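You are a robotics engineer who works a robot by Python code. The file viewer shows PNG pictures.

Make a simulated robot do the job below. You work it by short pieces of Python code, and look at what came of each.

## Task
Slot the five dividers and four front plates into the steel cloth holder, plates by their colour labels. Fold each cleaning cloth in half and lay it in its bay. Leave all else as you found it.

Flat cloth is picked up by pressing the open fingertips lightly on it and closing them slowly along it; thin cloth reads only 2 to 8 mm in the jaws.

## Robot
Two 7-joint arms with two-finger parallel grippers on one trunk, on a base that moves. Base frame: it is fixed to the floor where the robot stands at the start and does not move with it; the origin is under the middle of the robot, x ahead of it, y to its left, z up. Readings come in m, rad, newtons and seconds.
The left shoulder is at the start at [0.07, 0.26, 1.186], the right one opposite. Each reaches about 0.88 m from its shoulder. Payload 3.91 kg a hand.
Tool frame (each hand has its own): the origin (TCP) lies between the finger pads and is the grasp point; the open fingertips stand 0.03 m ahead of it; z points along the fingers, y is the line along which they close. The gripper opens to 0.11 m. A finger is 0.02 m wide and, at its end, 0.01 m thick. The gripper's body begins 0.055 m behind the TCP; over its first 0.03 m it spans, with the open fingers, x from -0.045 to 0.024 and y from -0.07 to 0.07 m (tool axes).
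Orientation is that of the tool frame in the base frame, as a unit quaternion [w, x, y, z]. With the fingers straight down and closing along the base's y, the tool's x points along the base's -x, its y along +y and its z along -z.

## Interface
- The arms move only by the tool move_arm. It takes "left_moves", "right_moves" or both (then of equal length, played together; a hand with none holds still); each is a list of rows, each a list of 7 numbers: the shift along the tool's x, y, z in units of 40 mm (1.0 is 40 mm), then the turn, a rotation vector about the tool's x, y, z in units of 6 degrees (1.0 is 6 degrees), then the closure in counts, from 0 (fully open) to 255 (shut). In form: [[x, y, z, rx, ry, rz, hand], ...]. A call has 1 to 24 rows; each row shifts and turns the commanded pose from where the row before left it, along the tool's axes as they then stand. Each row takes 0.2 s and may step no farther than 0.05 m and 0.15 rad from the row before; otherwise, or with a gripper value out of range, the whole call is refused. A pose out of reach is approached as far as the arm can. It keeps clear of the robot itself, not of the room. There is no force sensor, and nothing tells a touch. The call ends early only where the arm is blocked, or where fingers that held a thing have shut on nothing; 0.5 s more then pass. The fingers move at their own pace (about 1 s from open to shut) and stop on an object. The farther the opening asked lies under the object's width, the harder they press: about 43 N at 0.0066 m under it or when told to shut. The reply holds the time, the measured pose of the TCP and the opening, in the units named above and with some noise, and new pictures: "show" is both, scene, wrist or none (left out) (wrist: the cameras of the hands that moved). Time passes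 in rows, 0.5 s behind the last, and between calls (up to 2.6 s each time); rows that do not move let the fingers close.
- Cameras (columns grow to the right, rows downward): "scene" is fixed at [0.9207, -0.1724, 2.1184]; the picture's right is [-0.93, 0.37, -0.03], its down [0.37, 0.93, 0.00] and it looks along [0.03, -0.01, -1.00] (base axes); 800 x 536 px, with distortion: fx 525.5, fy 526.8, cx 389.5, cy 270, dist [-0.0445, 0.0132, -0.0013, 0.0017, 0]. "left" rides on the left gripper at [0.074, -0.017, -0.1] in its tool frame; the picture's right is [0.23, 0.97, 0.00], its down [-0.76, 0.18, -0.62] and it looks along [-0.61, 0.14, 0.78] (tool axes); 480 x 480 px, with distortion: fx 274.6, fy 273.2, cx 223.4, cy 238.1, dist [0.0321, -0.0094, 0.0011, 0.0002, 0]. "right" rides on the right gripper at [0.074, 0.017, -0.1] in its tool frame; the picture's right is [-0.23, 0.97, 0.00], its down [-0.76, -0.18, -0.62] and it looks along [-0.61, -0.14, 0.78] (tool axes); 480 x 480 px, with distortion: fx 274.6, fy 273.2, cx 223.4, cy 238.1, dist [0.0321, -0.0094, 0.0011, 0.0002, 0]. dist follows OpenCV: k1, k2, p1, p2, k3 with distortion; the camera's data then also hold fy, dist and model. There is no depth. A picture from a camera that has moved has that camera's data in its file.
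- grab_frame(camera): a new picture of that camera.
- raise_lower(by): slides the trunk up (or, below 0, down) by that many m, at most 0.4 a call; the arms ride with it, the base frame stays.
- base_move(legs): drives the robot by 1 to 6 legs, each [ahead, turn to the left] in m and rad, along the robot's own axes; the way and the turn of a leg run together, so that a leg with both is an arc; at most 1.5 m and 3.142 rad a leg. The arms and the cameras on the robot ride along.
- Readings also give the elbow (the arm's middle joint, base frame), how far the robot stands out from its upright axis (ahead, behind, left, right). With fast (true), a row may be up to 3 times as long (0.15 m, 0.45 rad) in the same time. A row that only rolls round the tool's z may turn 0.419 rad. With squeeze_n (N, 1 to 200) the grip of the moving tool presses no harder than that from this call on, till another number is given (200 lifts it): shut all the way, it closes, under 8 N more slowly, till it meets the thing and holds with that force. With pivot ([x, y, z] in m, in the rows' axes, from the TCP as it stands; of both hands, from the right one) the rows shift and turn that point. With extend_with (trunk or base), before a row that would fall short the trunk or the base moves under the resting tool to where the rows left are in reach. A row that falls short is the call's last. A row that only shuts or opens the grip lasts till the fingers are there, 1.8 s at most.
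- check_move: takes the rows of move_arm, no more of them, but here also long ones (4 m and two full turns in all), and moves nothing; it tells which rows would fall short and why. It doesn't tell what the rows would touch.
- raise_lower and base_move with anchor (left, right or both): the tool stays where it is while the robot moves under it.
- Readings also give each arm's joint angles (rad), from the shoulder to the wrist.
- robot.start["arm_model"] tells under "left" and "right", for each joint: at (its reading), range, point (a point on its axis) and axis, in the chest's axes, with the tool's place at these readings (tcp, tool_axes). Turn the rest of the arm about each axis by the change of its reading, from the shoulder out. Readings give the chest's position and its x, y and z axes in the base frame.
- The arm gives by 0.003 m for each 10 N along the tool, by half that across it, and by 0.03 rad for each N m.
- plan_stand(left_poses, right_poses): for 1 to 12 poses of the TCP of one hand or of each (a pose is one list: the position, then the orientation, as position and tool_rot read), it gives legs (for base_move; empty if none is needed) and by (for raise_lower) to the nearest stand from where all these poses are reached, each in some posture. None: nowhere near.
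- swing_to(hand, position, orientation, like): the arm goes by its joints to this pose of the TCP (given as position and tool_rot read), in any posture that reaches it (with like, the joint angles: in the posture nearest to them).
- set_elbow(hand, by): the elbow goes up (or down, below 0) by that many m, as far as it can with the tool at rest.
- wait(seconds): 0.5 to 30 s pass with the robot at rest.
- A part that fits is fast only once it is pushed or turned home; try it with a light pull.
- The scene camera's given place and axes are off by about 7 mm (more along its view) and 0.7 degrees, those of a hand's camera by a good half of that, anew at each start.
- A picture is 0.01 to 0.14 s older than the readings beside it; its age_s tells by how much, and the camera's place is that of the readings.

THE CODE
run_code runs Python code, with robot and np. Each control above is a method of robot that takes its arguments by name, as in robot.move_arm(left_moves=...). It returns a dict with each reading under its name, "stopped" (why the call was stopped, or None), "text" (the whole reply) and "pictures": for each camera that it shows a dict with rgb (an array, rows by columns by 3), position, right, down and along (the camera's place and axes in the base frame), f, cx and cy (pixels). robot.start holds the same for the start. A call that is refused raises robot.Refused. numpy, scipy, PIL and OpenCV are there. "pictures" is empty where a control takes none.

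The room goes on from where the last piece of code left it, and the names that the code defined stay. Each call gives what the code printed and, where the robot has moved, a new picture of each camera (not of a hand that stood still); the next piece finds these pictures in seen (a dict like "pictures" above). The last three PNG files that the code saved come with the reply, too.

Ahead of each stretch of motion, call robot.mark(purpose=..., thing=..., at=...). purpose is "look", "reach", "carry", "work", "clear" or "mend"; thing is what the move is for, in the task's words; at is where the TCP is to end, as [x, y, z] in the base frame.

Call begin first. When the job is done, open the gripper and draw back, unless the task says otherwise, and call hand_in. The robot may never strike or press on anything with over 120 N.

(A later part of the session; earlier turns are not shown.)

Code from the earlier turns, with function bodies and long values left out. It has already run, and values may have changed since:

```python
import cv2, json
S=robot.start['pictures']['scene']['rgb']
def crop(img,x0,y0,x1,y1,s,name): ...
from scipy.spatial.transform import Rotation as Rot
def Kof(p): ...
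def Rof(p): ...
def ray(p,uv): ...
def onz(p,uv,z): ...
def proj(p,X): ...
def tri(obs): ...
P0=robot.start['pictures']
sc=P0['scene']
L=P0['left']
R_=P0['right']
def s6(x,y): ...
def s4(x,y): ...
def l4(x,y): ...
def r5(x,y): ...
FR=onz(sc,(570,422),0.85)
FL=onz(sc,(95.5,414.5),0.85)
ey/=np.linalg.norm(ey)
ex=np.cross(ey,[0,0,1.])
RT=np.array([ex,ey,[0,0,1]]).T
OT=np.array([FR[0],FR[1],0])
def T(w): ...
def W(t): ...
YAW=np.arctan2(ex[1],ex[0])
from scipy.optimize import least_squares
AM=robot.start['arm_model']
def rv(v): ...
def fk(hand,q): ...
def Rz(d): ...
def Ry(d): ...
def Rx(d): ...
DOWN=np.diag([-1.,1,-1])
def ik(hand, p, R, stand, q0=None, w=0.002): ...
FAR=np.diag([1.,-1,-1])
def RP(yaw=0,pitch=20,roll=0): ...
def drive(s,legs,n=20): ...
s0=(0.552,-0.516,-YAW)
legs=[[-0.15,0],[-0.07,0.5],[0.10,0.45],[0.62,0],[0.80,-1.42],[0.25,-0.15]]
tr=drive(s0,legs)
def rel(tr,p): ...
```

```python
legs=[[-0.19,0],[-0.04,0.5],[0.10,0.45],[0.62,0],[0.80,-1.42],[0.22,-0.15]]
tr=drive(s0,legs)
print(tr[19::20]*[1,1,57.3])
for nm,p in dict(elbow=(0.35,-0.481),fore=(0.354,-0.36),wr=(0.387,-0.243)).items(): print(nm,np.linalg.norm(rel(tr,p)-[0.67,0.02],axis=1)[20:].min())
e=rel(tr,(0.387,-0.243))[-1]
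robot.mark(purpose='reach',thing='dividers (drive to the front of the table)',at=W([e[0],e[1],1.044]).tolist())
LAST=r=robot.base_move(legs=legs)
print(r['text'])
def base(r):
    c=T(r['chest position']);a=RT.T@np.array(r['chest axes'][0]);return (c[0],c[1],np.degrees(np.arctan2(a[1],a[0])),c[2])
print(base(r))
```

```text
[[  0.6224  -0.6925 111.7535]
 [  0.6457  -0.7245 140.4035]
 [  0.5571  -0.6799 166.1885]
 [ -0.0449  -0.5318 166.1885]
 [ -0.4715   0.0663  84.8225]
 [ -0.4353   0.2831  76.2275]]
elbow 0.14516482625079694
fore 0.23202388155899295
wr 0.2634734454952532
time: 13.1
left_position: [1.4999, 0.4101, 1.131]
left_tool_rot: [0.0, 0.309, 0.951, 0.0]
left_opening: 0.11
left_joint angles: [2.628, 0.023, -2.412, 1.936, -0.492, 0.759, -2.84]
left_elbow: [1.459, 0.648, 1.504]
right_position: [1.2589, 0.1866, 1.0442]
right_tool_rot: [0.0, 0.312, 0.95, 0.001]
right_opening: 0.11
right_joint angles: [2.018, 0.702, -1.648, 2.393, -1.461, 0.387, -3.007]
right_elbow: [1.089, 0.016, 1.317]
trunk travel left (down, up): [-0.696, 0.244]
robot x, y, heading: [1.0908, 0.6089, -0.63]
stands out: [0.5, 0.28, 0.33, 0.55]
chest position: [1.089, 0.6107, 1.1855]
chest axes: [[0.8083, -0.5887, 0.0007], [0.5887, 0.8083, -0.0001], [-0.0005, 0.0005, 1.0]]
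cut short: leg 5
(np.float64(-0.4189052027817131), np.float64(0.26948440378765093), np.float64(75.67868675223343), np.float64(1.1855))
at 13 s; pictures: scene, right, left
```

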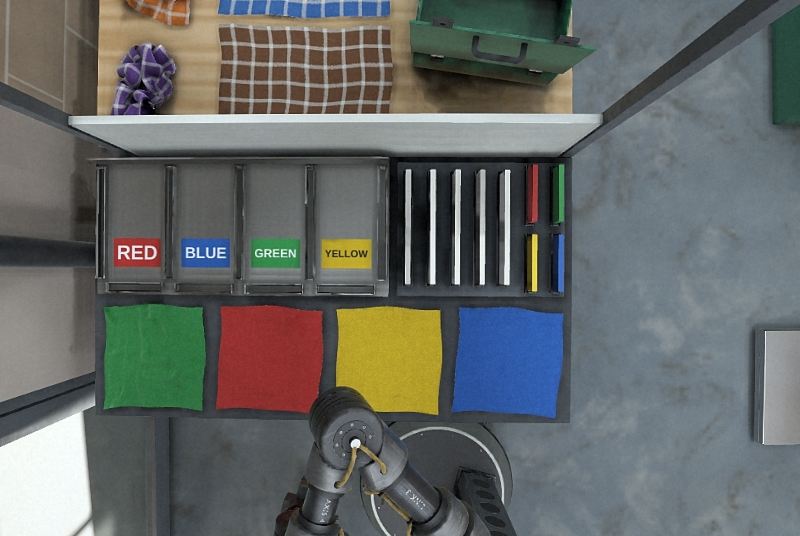

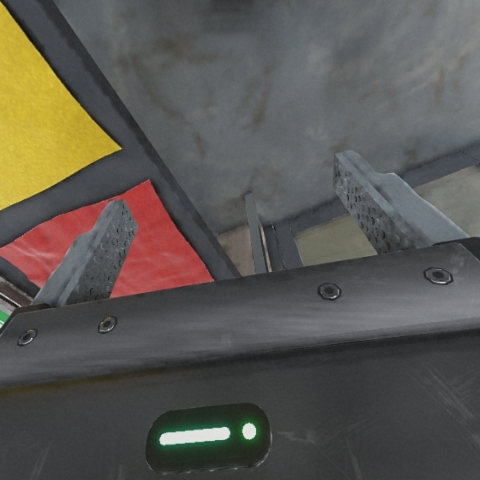

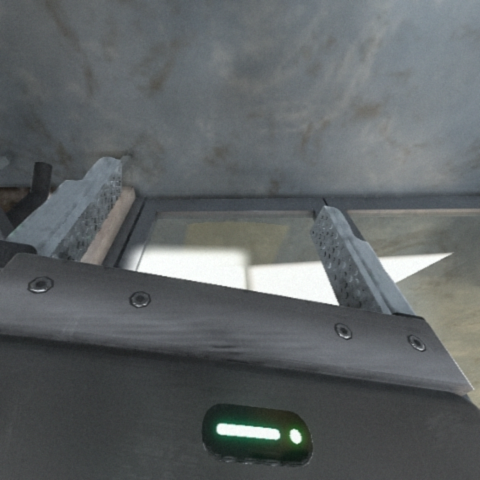

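```python
print(r['stopped'])
LOG=[]
def keep(tag,r=None,cams=None):
    for c,p in (seen if r is None else r['pictures']).items():
        if cams is None or c in cams: LOG.append((tag,c,p))
for c in P0: LOG.append(('start',c,P0[c]))
keep('drive1')
b=base(r);s=(b[0],b[1],np.radians(b[2]))
goal=np.array([-0.135,0.72,np.radians(52)])
sol=least_squares(lambda v: drive(s,[[0.14,v[0]],[v[1],v[2]]])[-1]-goal,[-0.3,0.4,0]).x
legs=[[0.14,float(sol[0])],[float(sol[1]),float(sol[2])]];print(legs)
e=rel(drive(s,legs),(0.387,-0.243))[-1]
robot.mark(purpose='reach',thing='dividers (drive to the working stand)',at=W([e[0],e[1],1.044]).tolist())
LAST=r=robot.base_move(legs=legs)
print(r['text']);print(base(r))
```

```text
None
[[0.14, -0.3189258661235192], [0.39544395153402073, -0.09434518025131464]]
time: 17.0
left_position: [1.7045, -0.1668, 1.1299]
left_tool_rot: [0.0, 0.493, 0.87, 0.001]
left_opening: 0.11
left_joint angles: [2.628, 0.024, -2.412, 1.937, -0.492, 0.759, -2.84]
left_elbow: [1.76, 0.07, 1.504]
right_position: [1.395, -0.278, 1.0431]
right_tool_rot: [0.0, 0.495, 0.869, 0.001]
right_opening: 0.11
right_joint angles: [2.018, 0.702, -1.648, 2.393, -1.461, 0.387, -3.007]
right_elbow: [1.171, -0.367, 1.317]
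trunk travel left (down, up): [-0.695, 0.245]
robot x, y, heading: [1.4057, 0.179, -1.031]
stands out: [0.5, 0.28, 0.33, 0.55]
chest position: [1.4051, 0.1786, 1.1854]
chest axes: [[0.513, -0.8584, -0.0012], [0.8584, 0.513, 0.0003], [0.0004, -0.0011, 1.0]]
(np.float64(-0.1346620905236106), np.float64(0.7231753483014552), np.float64(52.60876852168864), np.float64(1.1854))
at 17 s; pictures: scene, right, left
```

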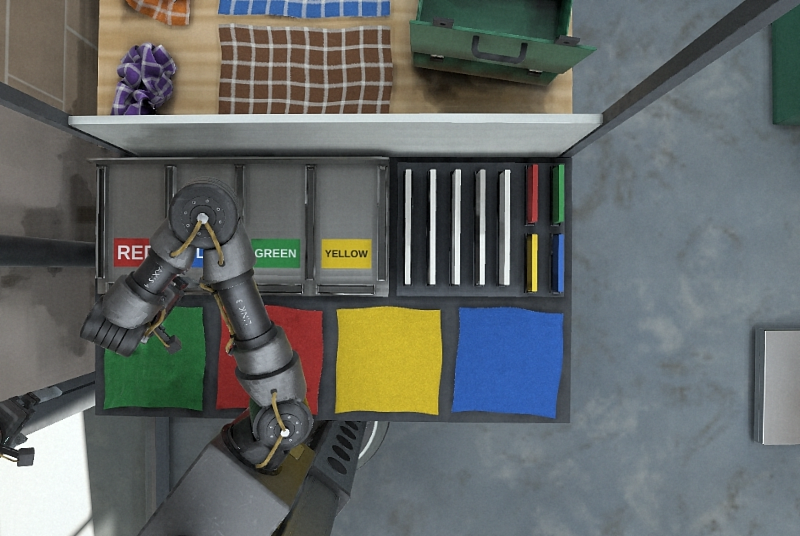

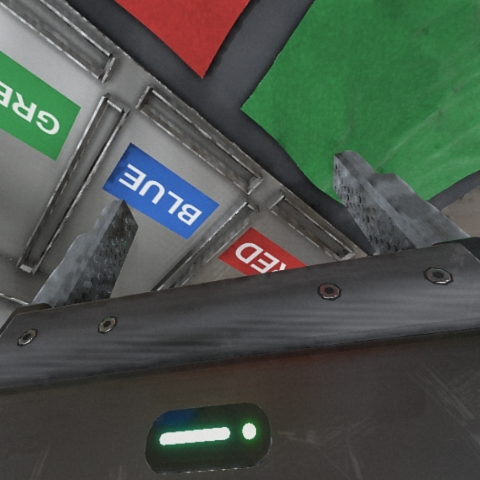

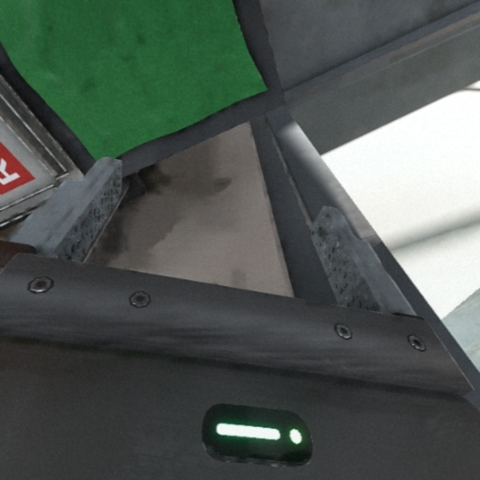

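```python
def snap(cam,n=4):
    ps=[]
    for i in range(n):
        g=robot.grab_frame(camera=cam)
        ps.append(g['pictures'][cam] if 'pictures' in g else g)
    p=dict(ps[-1]);p['rgb']=np.mean([q['rgb'] for q in ps],0).round().astype(np.uint8)
    for k in('position','right','down','along'): p[k]=np.mean([q[k] for q in ps],0)
    p['sd']=np.std([q['position'] for q in ps],0)
    return p
g=robot.grab_frame(camera='right');print(g.keys());print(g['text'])
A={}
A['stand_r']=snap('right',6);A['stand_l']=snap('left',6);A['stand_s']=snap('scene',6)
print(A['stand_r']['sd'])
crop(A['stand_r']['rgb'],0,0,380,320,4,'a.png')
```

```text
dict_keys(['stopped', 'text', 'taken', 'pictures'])
taken
[0. 0. 0.]
at 17 s; pictures: a.png
```

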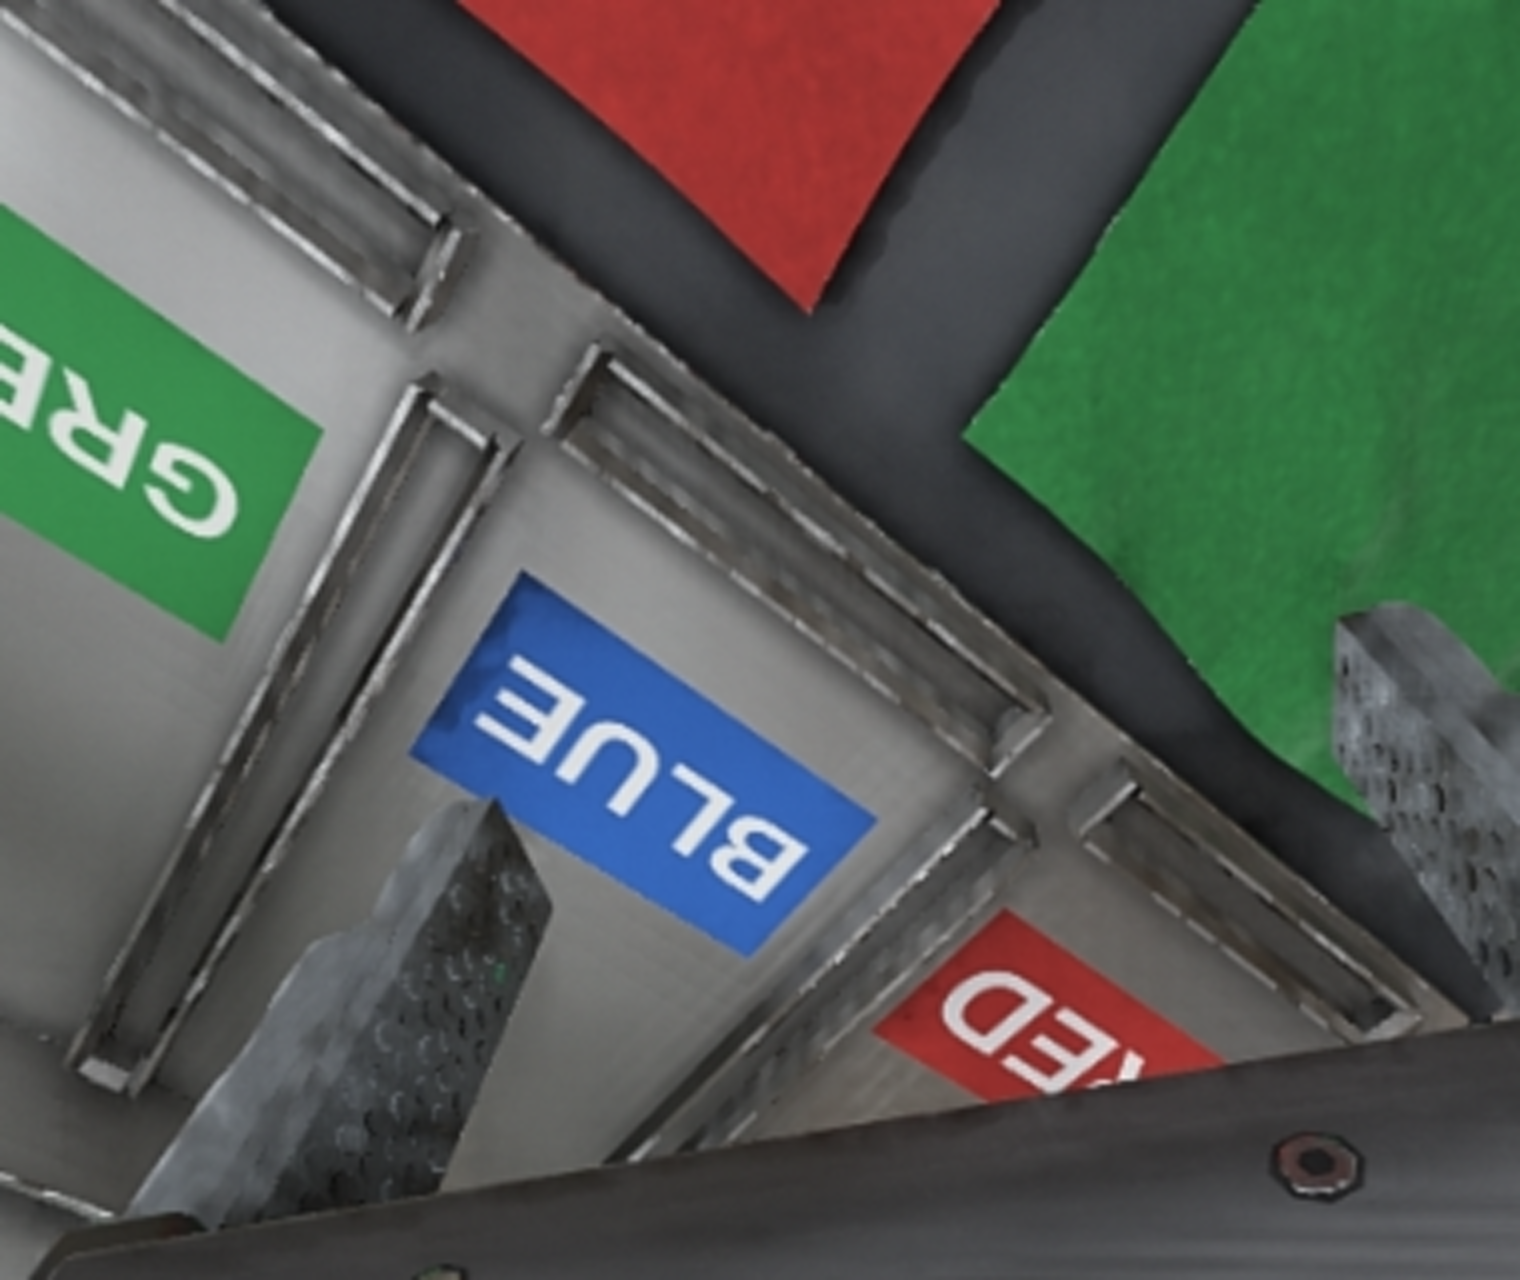

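```python
def meas(r,h):
    q=r[h+'_tool_rot'];return T(r[h+'_position']),RT.T@Rot.from_quat([q[1],q[2],q[3],q[0]]).as_matrix()
def cnt(o): return float(np.clip(255*(1-o/0.11),0,255))
CMD={}
def sync(r,hands=('left','right')):
    for h in hands:
        p,R=meas(r,h);CMD[h]=[p,R,CMD[h][2] if h in CMD else 0.]
sync(LAST)
def mkrows(h,poses):
    p,R,g=CMD[h];rows=[]
    for p2,R2,g2 in poses:
        rows.append([float(v) for v in np.r_[R.T@(p2-p)/0.04,np.degrees(Rot.from_matrix(R.T@R2).as_rotvec())/6,g2]])
        p,R=p2,R2
    return rows
def seg(a,p2=None,R2=None,g2=None,n=None,v=0.04,w=0.14,ease=False):
    p,R,g=a
    p2=p if p2 is None else np.array(p2,float);R2=R if R2 is None else R2;g2=g if g2 is None else g2
    d=Rot.from_matrix(R.T@R2).as_rotvec()
    if n is None: n=max(1,int(np.ceil(max(np.linalg.norm(p2-p)/v,np.linalg.norm(d)/w)-1e-9)))
    ss=np.arange(1,n+1)/n
    return [[p+(p2-p)*s,R@rv(d*s),g+(g2-g)*s] for s in ss]
def ypr(R):
    # inverse of RP
    M=R@FAR.T; y,rx,ry=Rot.from_matrix(M).as_euler('ZXY',degrees=True);return np.array([y,-ry,rx])
def report(r,hands):
    for h in hands:
        p,R=meas(r,h)
        print(h,'p',p,'ypr',ypr(R).round(2),'open',r[h+'_opening'],'err mm',((p-CMD[h][0])*1e3).round(1),'deg',np.degrees(Rot.from_matrix(R@CMD[h][1].T).as_rotvec()).round(2),'q',r[h+'_joint angles'],'elb',T(r[h+'_elbow']).round(2))
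    print('t',r['time'],'stopped',r['stopped'],'chest z',r['chest position'][2])
def go(right=None,left=None,show='none',quiet=False,**kw):
    global LAST
    d={h:v for h,v in(('right',right),('left',left)) if v is not None}
    n=max(len(v) for v in d.values())
    d={h:list(v)+[v[-1]]*(n-len(v)) for h,v in d.items()}
    for i in range(0,n,24):
        a={h+'_moves':mkrows(h,v[i:i+24]) for h,v in d.items()}
        if show!='none' and i+24>=n: a['show']=show
        r=robot.move_arm(**a,**kw);LAST=r
        for h,v in d.items(): CMD[h]=[np.array(v[i:i+24][-1][0]),v[i:i+24][-1][1].copy(),v[i:i+24][-1][2]]
        extra=[l for l in r['text'].split('\n') if l.split(':')[0] not in robot.start]
        if extra: print('EXTRA',extra)
        if r['stopped']: print('STOPPED',r['stopped']);break
    if not quiet: report(r,d.keys())
    return r
def chk(right=None,left=None):
    d={h+'_moves':mkrows(h,v) for h,v in(('right',right),('left',left)) if v is not None}
    print(robot.check_move(**d)['text'])
def mark(purpose,thing,at): robot.mark(purpose=purpose,thing=thing,at=W(at).tolist())
print(CMD['right'][0],ypr(CMD['right'][1]))
y0=ypr(CMD['right'][1])[0]%360;p0=CMD['right'][0].copy()
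def bez(pts,s):
    pts=[np.array(p,float) for p in pts]
    while len(pts)>1: pts=[a+(b-a)*s for a,b in zip(pts[:-1],pts[1:])]
    return pts[0]
N=30;path=[]
for i in range(1,N+1):
    s=i/N
    path.append([bez([p0,(0.40,0.78,1.09),(0.465,0.50,1.09),(0.465,0.394,1.02)],s),RP(y0*(1-s),20*s**2),cnt(0.11-(0.11-0.04)*max(0,(s-0.67)/0.33))])
chk(right=path[1::2])
```

```text
[0.2932 0.883  1.0431] [-127.5882    0.0567   -0.0996]
right hand would fall short: row 6, 7, 8, 9, 10, 11, 12, 13, 14, 15 (row 6: joint 1, 3, 5 at its end (1 is at the shoulder); short by 0.01 m and 0.052 rad; another posture of the arm reaches the last pose; with extend_with the robot looks for a place from which the rows are in reach)
at 17 s; pictures: scene
```

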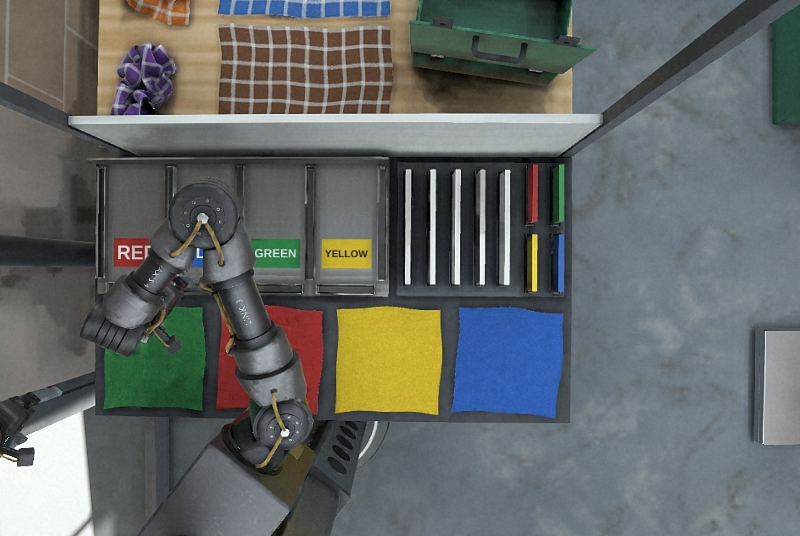

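```python
def ikm(hand,p,R,stand,q0s=None):
    # best joint-margin posture within the present arm family
    Rc=Rz(stand[2]);c=np.array([stand[0],stand[1],stand[3]])
    pc=Rc.T@(np.array(p)-c);Rt=Rc.T@R
    rg=np.array(AM[hand]['range']).copy();rg[1,1]=1.5;rg[5]=[-1.4,1.4];rg[3,0]=0.5
    def f(q):
        a,b,_=fk(hand,q);m=np.minimum(q-rg[:,0],rg[:,1]-q)
        return np.r_[10*(a-pc),3*Rot.from_matrix(b@Rt.T).as_rotvec(),0.01*np.exp(-4*m)]
    best=None
    for s in q0s or [[1.9,0.8,-1.9,1.6,-1.0,0.2,j] for j in(-2,0,2)]:
        r=least_squares(f,s,bounds=(rg[:,0],rg[:,1]),max_nfev=80)
        if best is None or r.cost<best.cost: best=r
    q=best.x
    return q,np.linalg.norm(f(q)[:6])/10,np.minimum(q-rg[:,0],rg[:,1]-q).min()
pts=[('d1',(0.465,0.394,0.91),0),('d1h',(0.465,0.394,1.0),0),('d5',(0.465,0.169,0.91),0),('d5h',(0.465,0.169,1.0),0),('g1',(0.478,1.146,0.91),0),('g1h',(0.478,1.146,0.97),0),('g2h',(0.478,0.97,0.99),0),('g4h',(0.478,0.63,1.0),0),('g5h',(0.478,0.456,1.0),0)]
for st in [(-0.135,0.723,52.6,1.186),(-0.135,0.723,52.6,1.29),(-0.135,0.723,25,1.186),(-0.135,0.723,25,1.29)]:
    print(st)
    for nm,p,y in pts:
        q,e,m=ikm('right',p,RP(y),st,[[1.9,0.8,-1.9,1.6,-1.0,0.2,0]]);print(' ',nm,q.round(2),round(e,4),round(m,2))
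```

```text
(-0.135, 0.723, 52.6, 1.186)
  d1 [ 1.37  1.5  -2.57  2.5  -1.47 -1.4   0.74] 0.1739 0.0
  d1h [ 1.4   1.5  -2.57  2.51 -1.47 -1.4   0.73] 0.2352 0.0
  d5 [ 0.96  1.5  -2.57  2.21 -1.47 -1.4   0.93] 0.2792 0.0
  d5h [ 0.89  1.5  -2.57  2.2  -1.47 -1.4   0.97] 0.3195 0.0
  g1 [ 1.73  0.06 -2.27  0.87 -1.19  0.21  0.2 ] 0.0 0.27
  g1h [ 1.85  0.05 -2.3   0.91 -1.23  0.31  0.21] 0.0 0.24
  g2h [ 2.1   0.51 -2.3   1.8  -1.22  0.05  0.52] 0.0 0.25
  g4h [ 2.51  1.24 -2.57  2.44 -1.47 -0.18  0.43] 0.074 0.0
  g5h [ 2.11  1.5  -2.57  2.32 -1.47 -0.65  0.25] 0.2086 0.0
(-0.135, 0.723, 52.6, 1.29)
  d1 [ 1.38  1.5  -2.57  2.45 -1.47 -1.35  0.72] 0.1439 0.0
  d1h [ 1.36  1.5  -2.57  2.49 -1.47 -1.4   0.74] 0.1666 0.0
  d5 [-0.14  1.5  -2.57  1.1   1.26 -0.21 -0.24] 0.0117 0.0
  d5h [ 0.97  1.5  -2.57  2.22 -1.47 -1.4   0.92] 0.2748 0.0
  g1 [ 1.51 -0.   -2.32  0.66 -1.07  0.18  0.17] 0.0 0.16
  g1h [ 1.64  0.05 -2.26  0.8  -1.16  0.16  0.18] 0.0 0.3
  g2h [ 1.84  0.53 -2.25  1.73 -1.18 -0.16  0.51] 0.0 0.29
  g4h [ 2.31  1.5  -2.57  2.39 -1.47 -0.5   0.24] 0.0169 0.0
  g5h [ 1.77  1.5  -2.57  2.45 -1.47 -1.    0.5 ] 0.1409 0.0
(-0.135, 0.723, 25, 1.186)
  d1 [ 2.11  1.49 -2.24  2.09 -1.24 -0.33 -0.59] 0.0 0.01
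  d1h [ 2.66  1.44 -2.51  2.13 -1.47 -0.13 -0.51] 0.0001 0.0
  d5 [ 2.38  1.5  -2.57  1.11 -1.24  0.13 -1.52] 0.0757 0.0
  d5h [ 2.7   1.5  -2.57  1.07 -1.47  0.02 -1.6 ] 0.0735 0.0
  g1 [ 1.58 -0.4  -1.88  0.5  -1.17 -0.08 -0.22] 0.0877 0.0
  g1h [ 1.74 -0.4  -2.04  0.59 -1.16  0.16 -0.08] 0.0868 0.0
  g2h [ 1.93 -0.18 -2.19  1.09 -1.16  0.28  0.14] 0.0 0.22
  g4h [ 2.18  0.72 -2.25  2.1  -1.18 -0.09  0.14] 0.0 0.28
  g5h [ 2.39  1.25 -2.36  2.15 -1.34 -0.13 -0.32] 0.0 0.13
(-0.135, 0.723, 25, 1.29)
  d1 [ 1.66  1.42 -2.19  1.96 -0.83 -0.45 -0.72] 0.0 0.08
  d1h [ 2.04  1.49 -2.23  2.08 -1.19 -0.35 -0.61] 0.0 0.01
  d5 [ 1.86  1.5  -2.57  1.24 -0.65  0.15 -1.27] 0.0534 0.0
  d5h [ 2.31  1.5  -2.57  1.13 -1.17  0.15 -1.49] 0.075 0.0
  g1 [ 1.43 -0.4  -2.05  0.5  -0.99 -0.06 -0.16] 0.0979 0.0
  g1h [ 1.52 -0.4  -1.94  0.5  -1.1  -0.08 -0.2 ] 0.0906 0.0
  g2h [ 1.7  -0.17 -2.14  0.99 -1.15  0.07  0.09] 0.0 0.23
  g4h [ 1.87  0.74 -2.2   2.04 -1.14 -0.33  0.1 ] 0.0 0.33
  g5h [ 1.95  1.29 -2.21  2.09 -1.15 -0.36 -0.4 ] 0.0 0.21
at 17 s; pictures: none, as the robot has not moved
```

```python
def turn(h,purpose,thing,hand='right',ahead=0.0,**kw):
    global LAST
    b=base(LAST);d=h-b[2];c=np.array([b[0],b[1],0])
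    e=c+Rz(d)@(CMD[hand][0]-c) if 'anchor' not in kw else CMD[hand][0]
    mark(purpose,thing,e)
    LAST=r=robot.base_move(legs=[[float(ahead),float(np.radians(d))]],**kw)
    sync(r);print('base',np.round(base(r),4),r['stopped'],[l for l in r['text'].split('\n') if l.split(':')[0] not in robot.start])
    report(r,('left','right'));return r
r=turn(10,'reach','first divider')
A['t1_r']=snap('right');A['t1_l']=snap('left')
```

```text
base [-0.1361  0.722   9.2891  1.1854] None []
left p [0.2953 0.8737 1.1307] ypr [-170.6     0.02   -0.16] open 0.11 err mm [0. 0. 0.] deg [0. 0. 0.] q [2.628, 0.024, -2.412, 1.937, -0.492, 0.759, -2.841] elb [0.1  1.01 1.5 ]
right p [0.2848 0.5446 1.0438] ypr [-170.92    0.02   -0.16] open 0.11 err mm [0. 0. 0.] deg [0. 0. 0.] q [2.018, 0.702, -1.646, 2.395, -1.463, 0.387, -3.007] elb [0.29 0.3  1.32]
t 19.9 stopped None chest z 1.1854
at 20 s; pictures: scene, right, left
```

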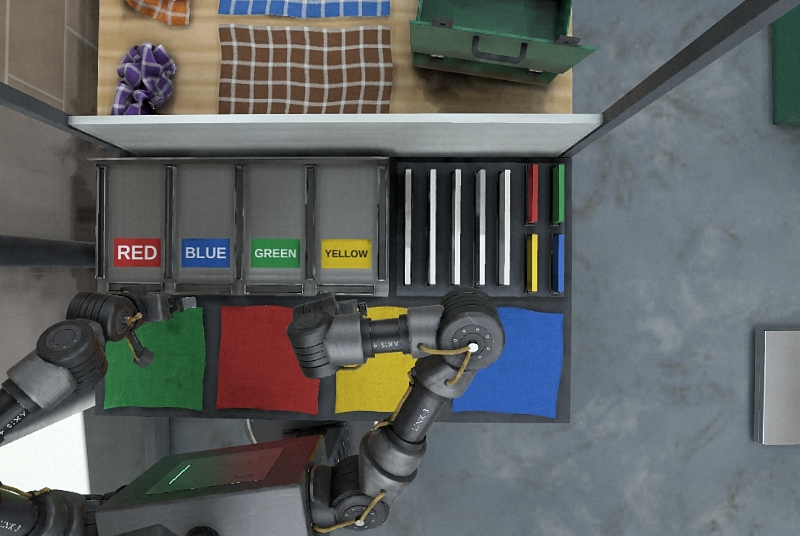

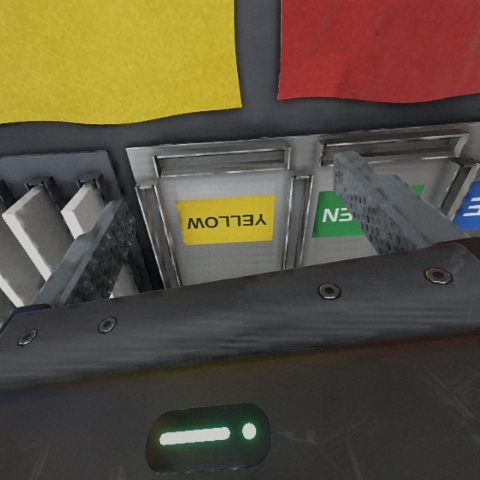

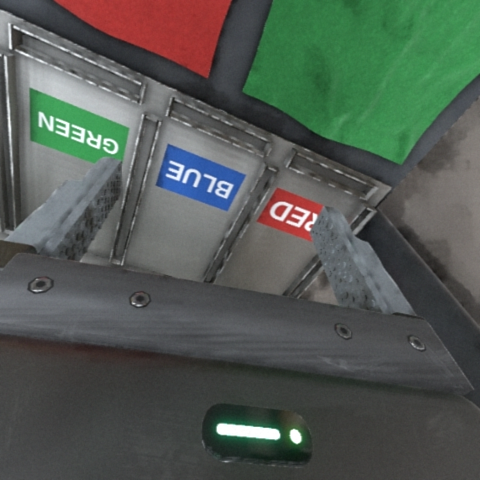

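```python
y0=ypr(CMD['right'][1])[0]%360;p0=CMD['right'][0].copy()
N=26;path=[]
for i in range(1,N+1):
    s=i/N
    path.append([bez([p0,(0.40,0.56,1.05),(0.46,0.48,1.05),(0.465,0.394,1.02)],s),Ry(-20*s)@Rz(y0*(1-s))@FAR,cnt(0.11-(0.11-0.04)*max(0,(s-0.6)/0.4))])
lp=seg(CMD['left'],(0.155,0.995,1.13),n=13)
test=path[1::2]+[[np.array(p),RP(y),cnt(0.04)] for p,y in[((0.465,0.394,0.91),0),((0.465,0.394,0.99),0),((0.40,0.65,0.99),-40)]]
chk(right=test,left=lp+[lp[-1]]*3)
print(np.abs(np.array(mkrows('right',path))).max(0),np.linalg.norm(np.array(mkrows('right',path))[:,3:6],axis=1).max()*np.radians(6))
```

```text
every row is in reach
[  0.3276   0.2443   0.0854   0.1283   0.1324   1.2121 162.2727] 0.12772708676958588
at 20 s; pictures: scene
```

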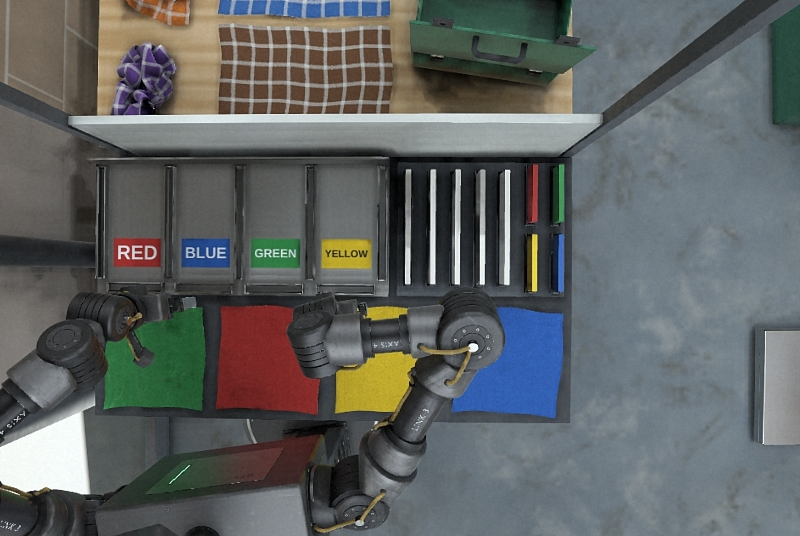

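```python
mark('reach','first divider',path[-1][0])
r=go(right=path[:14],left=lp)
A['w1_r']=snap('right');A['w1_l']=snap('left')
r=go(right=path[14:])
A['h1_r']=snap('right')
crop(A['w1_r']['rgb'],0,0,480,340,3,'a.png');crop(A['h1_r']['rgb'],0,0,480,340,3,'b.png')
```

```text
EXTRA ["left joints allow a turn about the tool's z of: [0.175, -5.76]", "right joints allow a turn about the tool's z of: [4.712, -1.222]"]
right p [0.4227 0.5012 1.0451] ypr [ 87.09   0.54 -11.05] open 0.11 err mm [-0.3  0.7  0.4] deg [ 0.   -0.29 -0.13] q [2.183, 0.717, -2.072, 1.997, -1.278, 0.188, -1.703] elb [0.26 0.29 1.35]
left p [0.155  0.9964 1.1296] ypr [-170.6   -0.     0. ] open 0.11 err mm [ 0.   1.4 -0.4] deg [-0.16 -0.04 -0.  ] q [2.62, 0.604, -2.037, 2.475, -1.004, 0.658, -2.852] elb [0.03 1.21 1.46]
t 23.3 stopped None chest z 1.1846
EXTRA ["right joints allow a turn about the tool's z of: [3.491, -2.443]"]
right p [0.4653 0.3943 1.0207] ypr [-0.18 20.22  0.1 ] open 0.0402 err mm [0.3 0.3 0.7] deg [ 0.1  -0.22 -0.18] q [2.114, 0.988, -2.059, 1.92, -1.272, -0.044, -0.511] elb [0.23 0.21 1.29]
t 26.1 stopped None chest z 1.1852
at 26 s; pictures: scene, right, left, a.png, b.png
```

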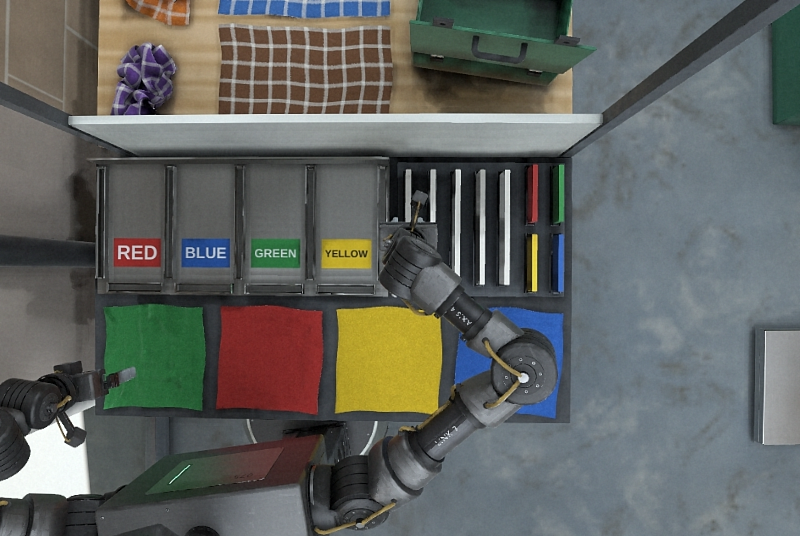

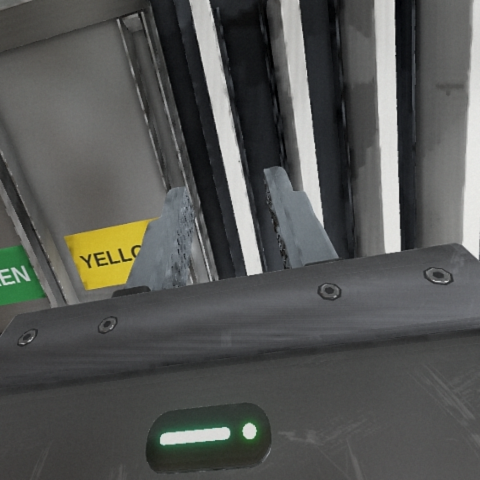

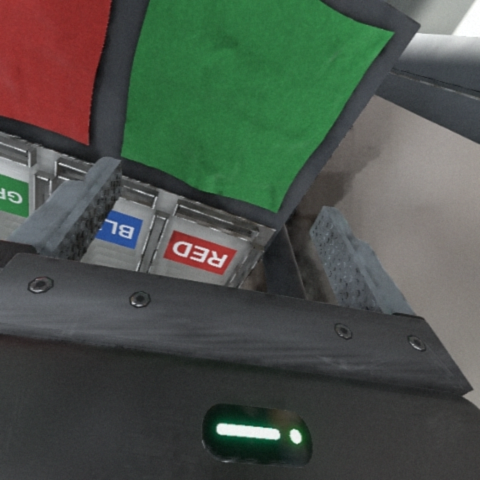

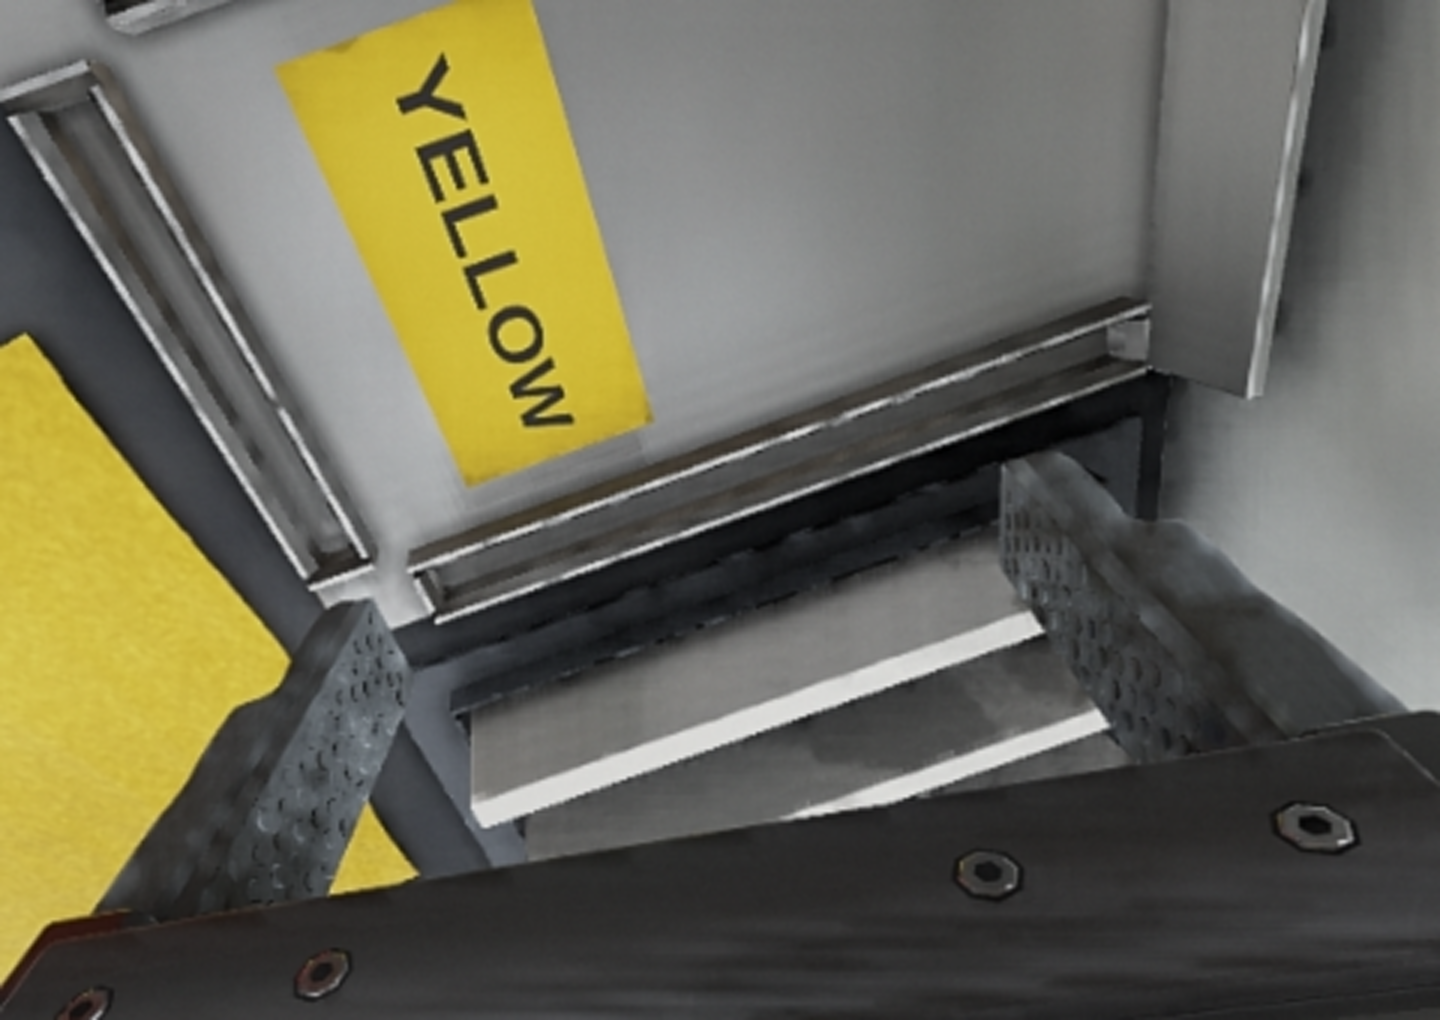

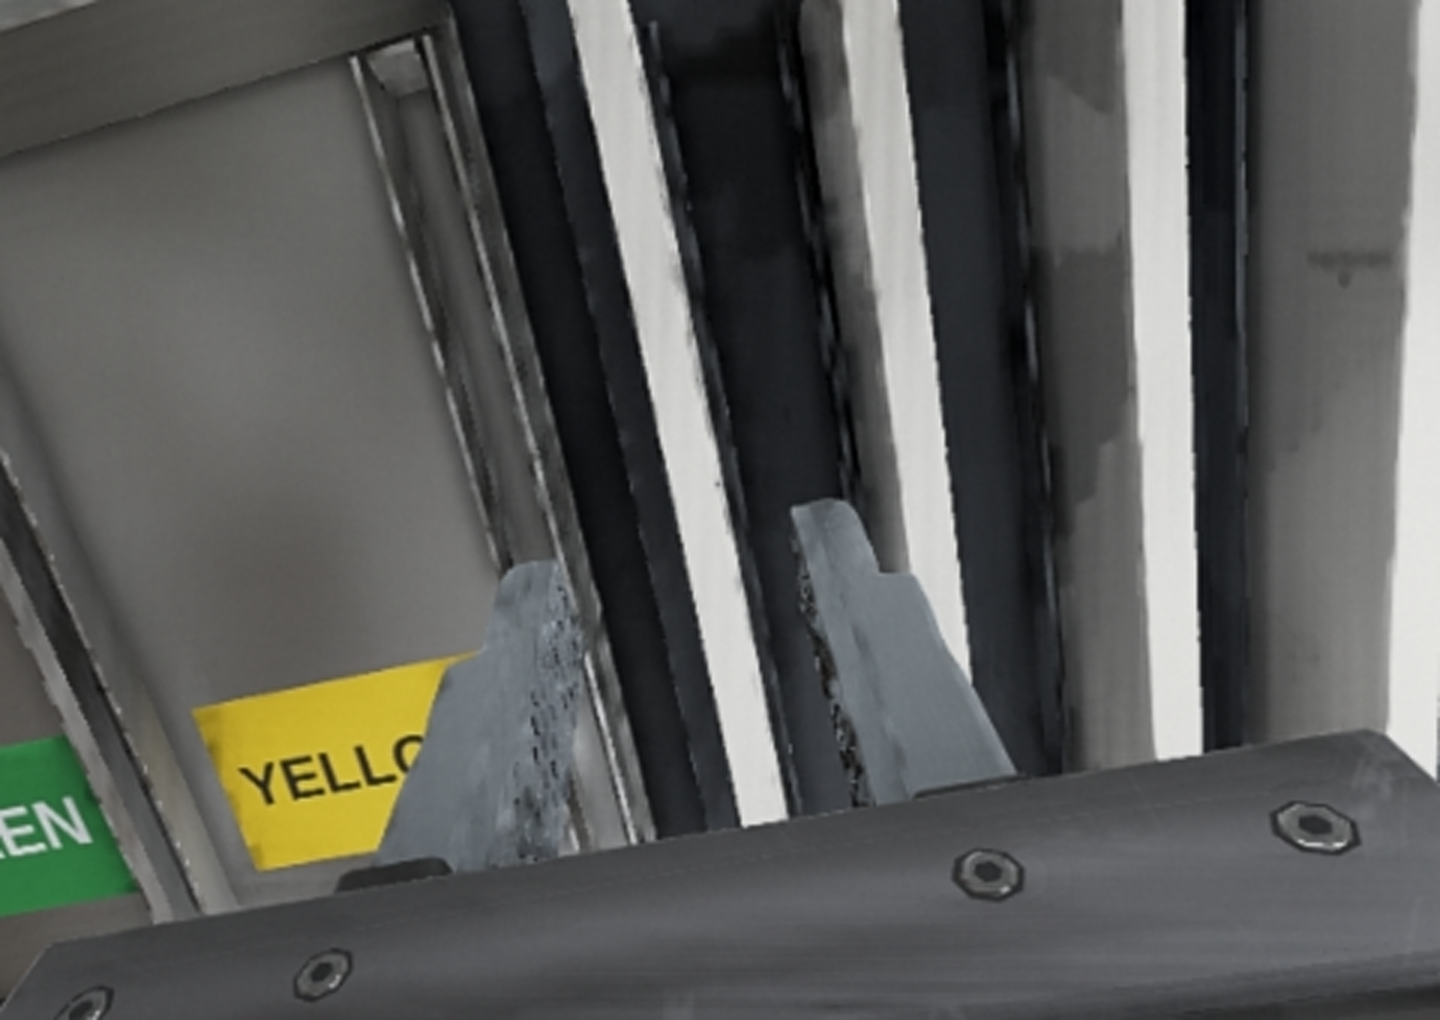

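```python
from scipy.ndimage import map_coordinates
_go=go
def tcam(p):
    return T(p['position']),RT.T@Rof(p)
def camof(name): return {'r':'right','l':'left','s':'scene'}[name[-1]]
CAL={'right':np.zeros(6),'left':np.zeros(6),'scene':np.zeros(6)}
def cpose(name,cal=None,dv=None):
    p=A[name]
    if 'tc' not in p: p['tc']=tcam(p)
    o,R=p['tc'];c=(cal or CAL)[camof(name)]
    o=o+R@c[:3];R=R@rv(c[3:])
    if dv is None: dv=p.get('dv',None)
    if dv is not None: o=o+dv[:3];R=rv(dv[3:])@R
    return o,R
def pj(name,X,cal=None,dv=None):
    p=A[name];o,R=cpose(name,cal,dv);c=(np.atleast_2d(X)-o)@R
    x=c[:,0]/c[:,2];y=c[:,1]/c[:,2];k1,k2,p1,p2,k3=p['dist'];r2=x*x+y*y;f=1+k1*r2+k2*r2*r2
    return np.c_[p['f']*(x*f+2*p1*x*y+p2*(r2+2*x*x))+p['cx'],p['fy']*(y*f+p1*(r2+2*y*y)+2*p2*x*y)+p['cy']]
def ry_(name,uv,cal=None,dv=None):
    p=A[name];o,R=cpose(name,cal,dv)
    n=cv2.undistortPoints(np.array(uv,float).reshape(-1,1,2),Kof(p),np.array(p['dist'],float))[:,0]
    d=np.c_[n,np.ones(len(n))]@R.T;return o,d/np.linalg.norm(d,axis=1)[:,None]
def bz(name,uv,z,ax=2):
    o,d=ry_(name,uv);return o+d*((z-o[ax])/d[:,ax])[:,None]
def tr3(*obs):
    Aa=np.zeros((3,3));b=np.zeros(3)
    for n,uv in obs:
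        o,d=ry_(n,uv);M=np.eye(3)-np.outer(d[0],d[0]);Aa+=M;b+=M@o
    X=np.linalg.solve(Aa,b);return X,[round(float(np.linalg.norm(pj(n,X)[0]-uv)),2) for n,uv in obs]
A['start_s']=dict(P0['scene']);A['start_r']=dict(P0['right']);A['start_l']=dict(P0['left'])
A['d1_r']=dict([p for t,c,p in LOG if t=='drive1' and c=='right'][0]);A['d1_s']=dict([p for t,c,p in LOG if t=='drive1' and c=='scene'][0])
def u(x,y,s,x0=0,y0=0): return np.array([x0+(x+.5)/s-.5,y0+(y+.5)/s-.5])
print(tr3(('w1_r',u(276,68,3)),('h1_r',u(258,870,3)),('t1_r',(275,195)),('start_s',s4(967,514))))
print(tr3(('w1_r',u(468,487,3)),('t1_r',(176,200)),('start_s',s4(1166,514))))
print(tr3(('w1_r',u(653,421,3)),('t1_r',(183,244)),('start_s',s4(1166,396))))
for x,y in[(137,392),(137,507),(323,507),(406,394),(406,509),(599,510),(685,394),(685,512),(881,512),(967,396),(967,514),(1166,514)]: print(bz('start_s',s4(x,y),0.856))
```

```text
(array([0.3748, 0.6002, 0.8563]), [5.24, 1.07, 1.66, 2.74])
(array([0.3736, 0.4811, 0.8571]), [3.81, 0.85, 1.96])
(array([0.4426, 0.4805, 0.8591]), [3.46, 1.25, 1.34])
[[0.4409 1.1192 0.856 ]]
[[0.37  1.119 0.856]]
[[0.3707 1.0004 0.856 ]]
[[0.4399 0.9482 0.856 ]]
[[0.3697 0.948  0.856 ]]
[[0.3697 0.8275 0.856 ]]
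[[0.4402 0.7745 0.856 ]]
[[0.3688 0.7743 0.856 ]]
[[0.3693 0.6541 0.856 ]]
[[0.4394 0.602  0.856 ]]
[[0.3684 0.6017 0.856 ]]
[[0.3689 0.4814 0.856 ]]
at 26 s; pictures: none, as the robot has not moved
```

```python
# holder params: centre of labels X, Y of label 0 (yellow), yaw, z, pitch, w, h
HP=np.array([0.407,0.541,0.0,0.857,0.173,0.12,0.07])
COL=[np.array([1,1,-2.]),np.array([-1,2,-1.]),np.array([-1,0,1.]),np.array([2,-1,-1.])]
def hT(hp,pts):
    pts=np.atleast_2d(pts);return pts@rv([0,0,hp[2]]).T+[hp[0],hp[1],0]
def labpt(hp,k,e,t):
    w,h=hp[5]/2,hp[6]/2;t=np.asarray(t,float)
    x,y={0:(-h+0*t,w*t),1:(h+0*t,w*t),2:(h*t,-w+0*t),3:(h*t,w+0*t)}[e]
    return hT(hp,np.c_[x,y+k*hp[4],hp[3]+0*t])
NRM={0:(-1,0,0),1:(1,0,0),2:(0,-1,0),3:(0,1,0)}
def labedges(name,rng=7):
    img=A[name]['rgb'].astype(float);H,Wd=img.shape[:2];out=[]
    o,R=cpose(name)
    for k in range(4):
        ch=img@COL[k]/np.abs(COL[k]).sum()*2
        for e in range(4):
            ts=np.linspace(-.85,.85,14 if e<2 else 8);X=labpt(HP,k,e,ts)
            if ((X-o)@R)[:,2].min()<0.03 or np.abs(((X-o)@R)[:,:2]/((X-o)@R)[:,2:]).min(0).max()>1.0: continue
            a=pj(name,X);tg=pj(name,labpt(HP,k,e,ts+.01))-a;b=pj(name,X+0.002*np.array(NRM[e]))-a
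            for i in range(len(ts)):
                n=np.array([-tg[i,1],tg[i,0]]);n/=np.linalg.norm(n);n*=np.sign(n@b[i])
                if not(rng+3<a[i,0]<Wd-rng-4 and rng+3<a[i,1]<H-rng-4): continue
                s=np.arange(-rng-2.5,rng+2.6,0.25);P=a[i]+s[:,None]*n
                v=map_coordinates(ch,[P[:,1],P[:,0]],order=1)
                if v.max()<45 or v[-1]>25: continue
                j=np.where(v>v.max()*.5)[0][-1]
                if j<10 or j>len(s)-11: continue
                hi=v[j-10:j-7].mean();lo=v[j+8:j+11].mean();m=(hi+lo)/2
                if hi-lo<35: continue
                j=np.where(v>m)[0][-1];ss=s[j]+.25*(v[j]-m)/(v[j]-v[j+1])
                out.append((k,e,ts[i],*(a[i]+ss*n),*n))
    return np.array(out)
PTS={}
def fitall(names,E,verbose=True):
    global HP
    hv=[n for n in names if n[-1]!='s'];pk=list(PTS)
    X0=[tr3(*PTS[k])[0] for k in pk]
    x0=np.r_[HP,CAL['right'],CAL['left'],CAL['scene'],np.concatenate([A[n].get('dv',np.zeros(6)) for n in hv]),np.array(X0).ravel()]
    def un(x):
        return x[:7],{'right':x[7:13],'left':x[13:19],'scene':x[19:25]},{n:x[25+6*i:31+6*i] for i,n in enumerate(hv)},x[25+6*len(hv):].reshape(-1,3)
    def f(x,det=False):
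        hp,cal,dv,XP=un(x);res=[];D={}
        for n in names:
            ee=E.get(n)
            if ee is None or not len(ee): continue
            X=np.zeros((len(ee),3))
            for e in range(4):
                m=ee[:,1]==e
                if m.any(): X[m]=labpt(hp,ee[m,0],e,ee[m,2])
            d=((pj(n,X,cal,dv.get(n))-ee[:,3:5])*ee[:,5:7]).sum(1);D[n]=d
            z=d/0.3;res.append(np.sign(z)*np.sqrt(np.log1p(z*z))*0.7)
        for k,X in zip(pk,XP):
            for n,uv in PTS[k]:
                d=pj(n,X,cal,dv.get(n))[0]-uv;D[(k,n)]=d;z=d/0.6;res.append(np.sign(z)*np.sqrt(4*np.log1p(z*z/4)))
        if det: return D
        for c,(sp,sr) in dict(right=(.003,.006),left=(.003,.006),scene=(.007,.01)).items(): res.append(cal[c]/np.array([sp]*3+[sr]*3))
        for n in hv: res.append(dv[n]/np.array([.0005]*3+[.0012]*3))
        return np.concatenate(res)
    s=least_squares(f,x0,x_scale=0.001,max_nfev=40)
    HP,cal,dv,XP=un(s.x);CAL.update(cal)
    for n in hv: A[n]['dv']=dv[n]
    D=f(s.x,True)
    if verbose:
        sd=np.sqrt(np.diag(np.linalg.inv(s.jac.T@s.jac)))
        print('HP',HP,'sd',sd[:7])
        for i,c in enumerate(cal): print(c,cal[c],'sd',sd[7+6*i:13+6*i])
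        for n in names: print(n,len(D.get(n,[])),'med',np.round(np.median(np.abs(D[n])),2) if n in D else None,(dv[n]*1e3).round(1) if n in dv else '')
        for k,X in zip(pk,XP): print(k,X,[round(float(np.linalg.norm(D[(k,n)])),1) for n,_ in PTS[k]])
    return dict(zip(pk,XP))
names=['start_s','stand_r','t1_r','t1_l','w1_r','w1_l','h1_r','stand_l']
for it,rg in enumerate([8,4,3]):
    E={n:labedges(n,rg if n[-1]!='s' else 3) for n in names}
    fitall(names,E,it==2)
```

```text
HP [0.4112 0.5392 0.0026 0.8541 0.1722 0.1194 0.0698] sd [0.0005 0.0004 0.0016 0.0022 0.0003 0.0002 0.0001]
right [-0.003   0.0029  0.0019  0.0104  0.0086 -0.0026] sd [0.0006 0.0013 0.0017 0.0022 0.0018 0.0015]
left [ 0.0004 -0.0009 -0.003   0.0033  0.0027 -0.0111] sd [0.0012 0.0017 0.0017 0.0028 0.0024 0.0016]
scene [-0.0003 -0.0021  0.0043  0.0043  0.0027 -0.0055] sd [0.0038 0.006  0.003  0.0047 0.0031 0.0017]
start_s 176 med 0.1 
stand_r 94 med 0.07 [ 0.2 -0.2  0.4 -0.3 -0.4  0.3]
t1_r 74 med 0.09 [-0.1  0.  -0.1 -0.4  0.1 -0. ]
t1_l 113 med 0.08 [-0.1 -0.2  0.3 -0.7  0.  -0.2]
w1_r 40 med 0.06 [ 0.1  0.1  0.   0.1 -0.2  0.3]
w1_l 80 med 0.08 [-0.1  0.1 -0.3  0.5  0.5  0.3]
h1_r 43 med 0.09 [-0.1  0.  -0.3 -0.9 -0.1 -0.5]
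stand_l 13 med 0.08 [ 0.1  0.1  0.1  0.3 -0.4  0.3]
at 26 s; pictures: none, as the robot has not moved
```

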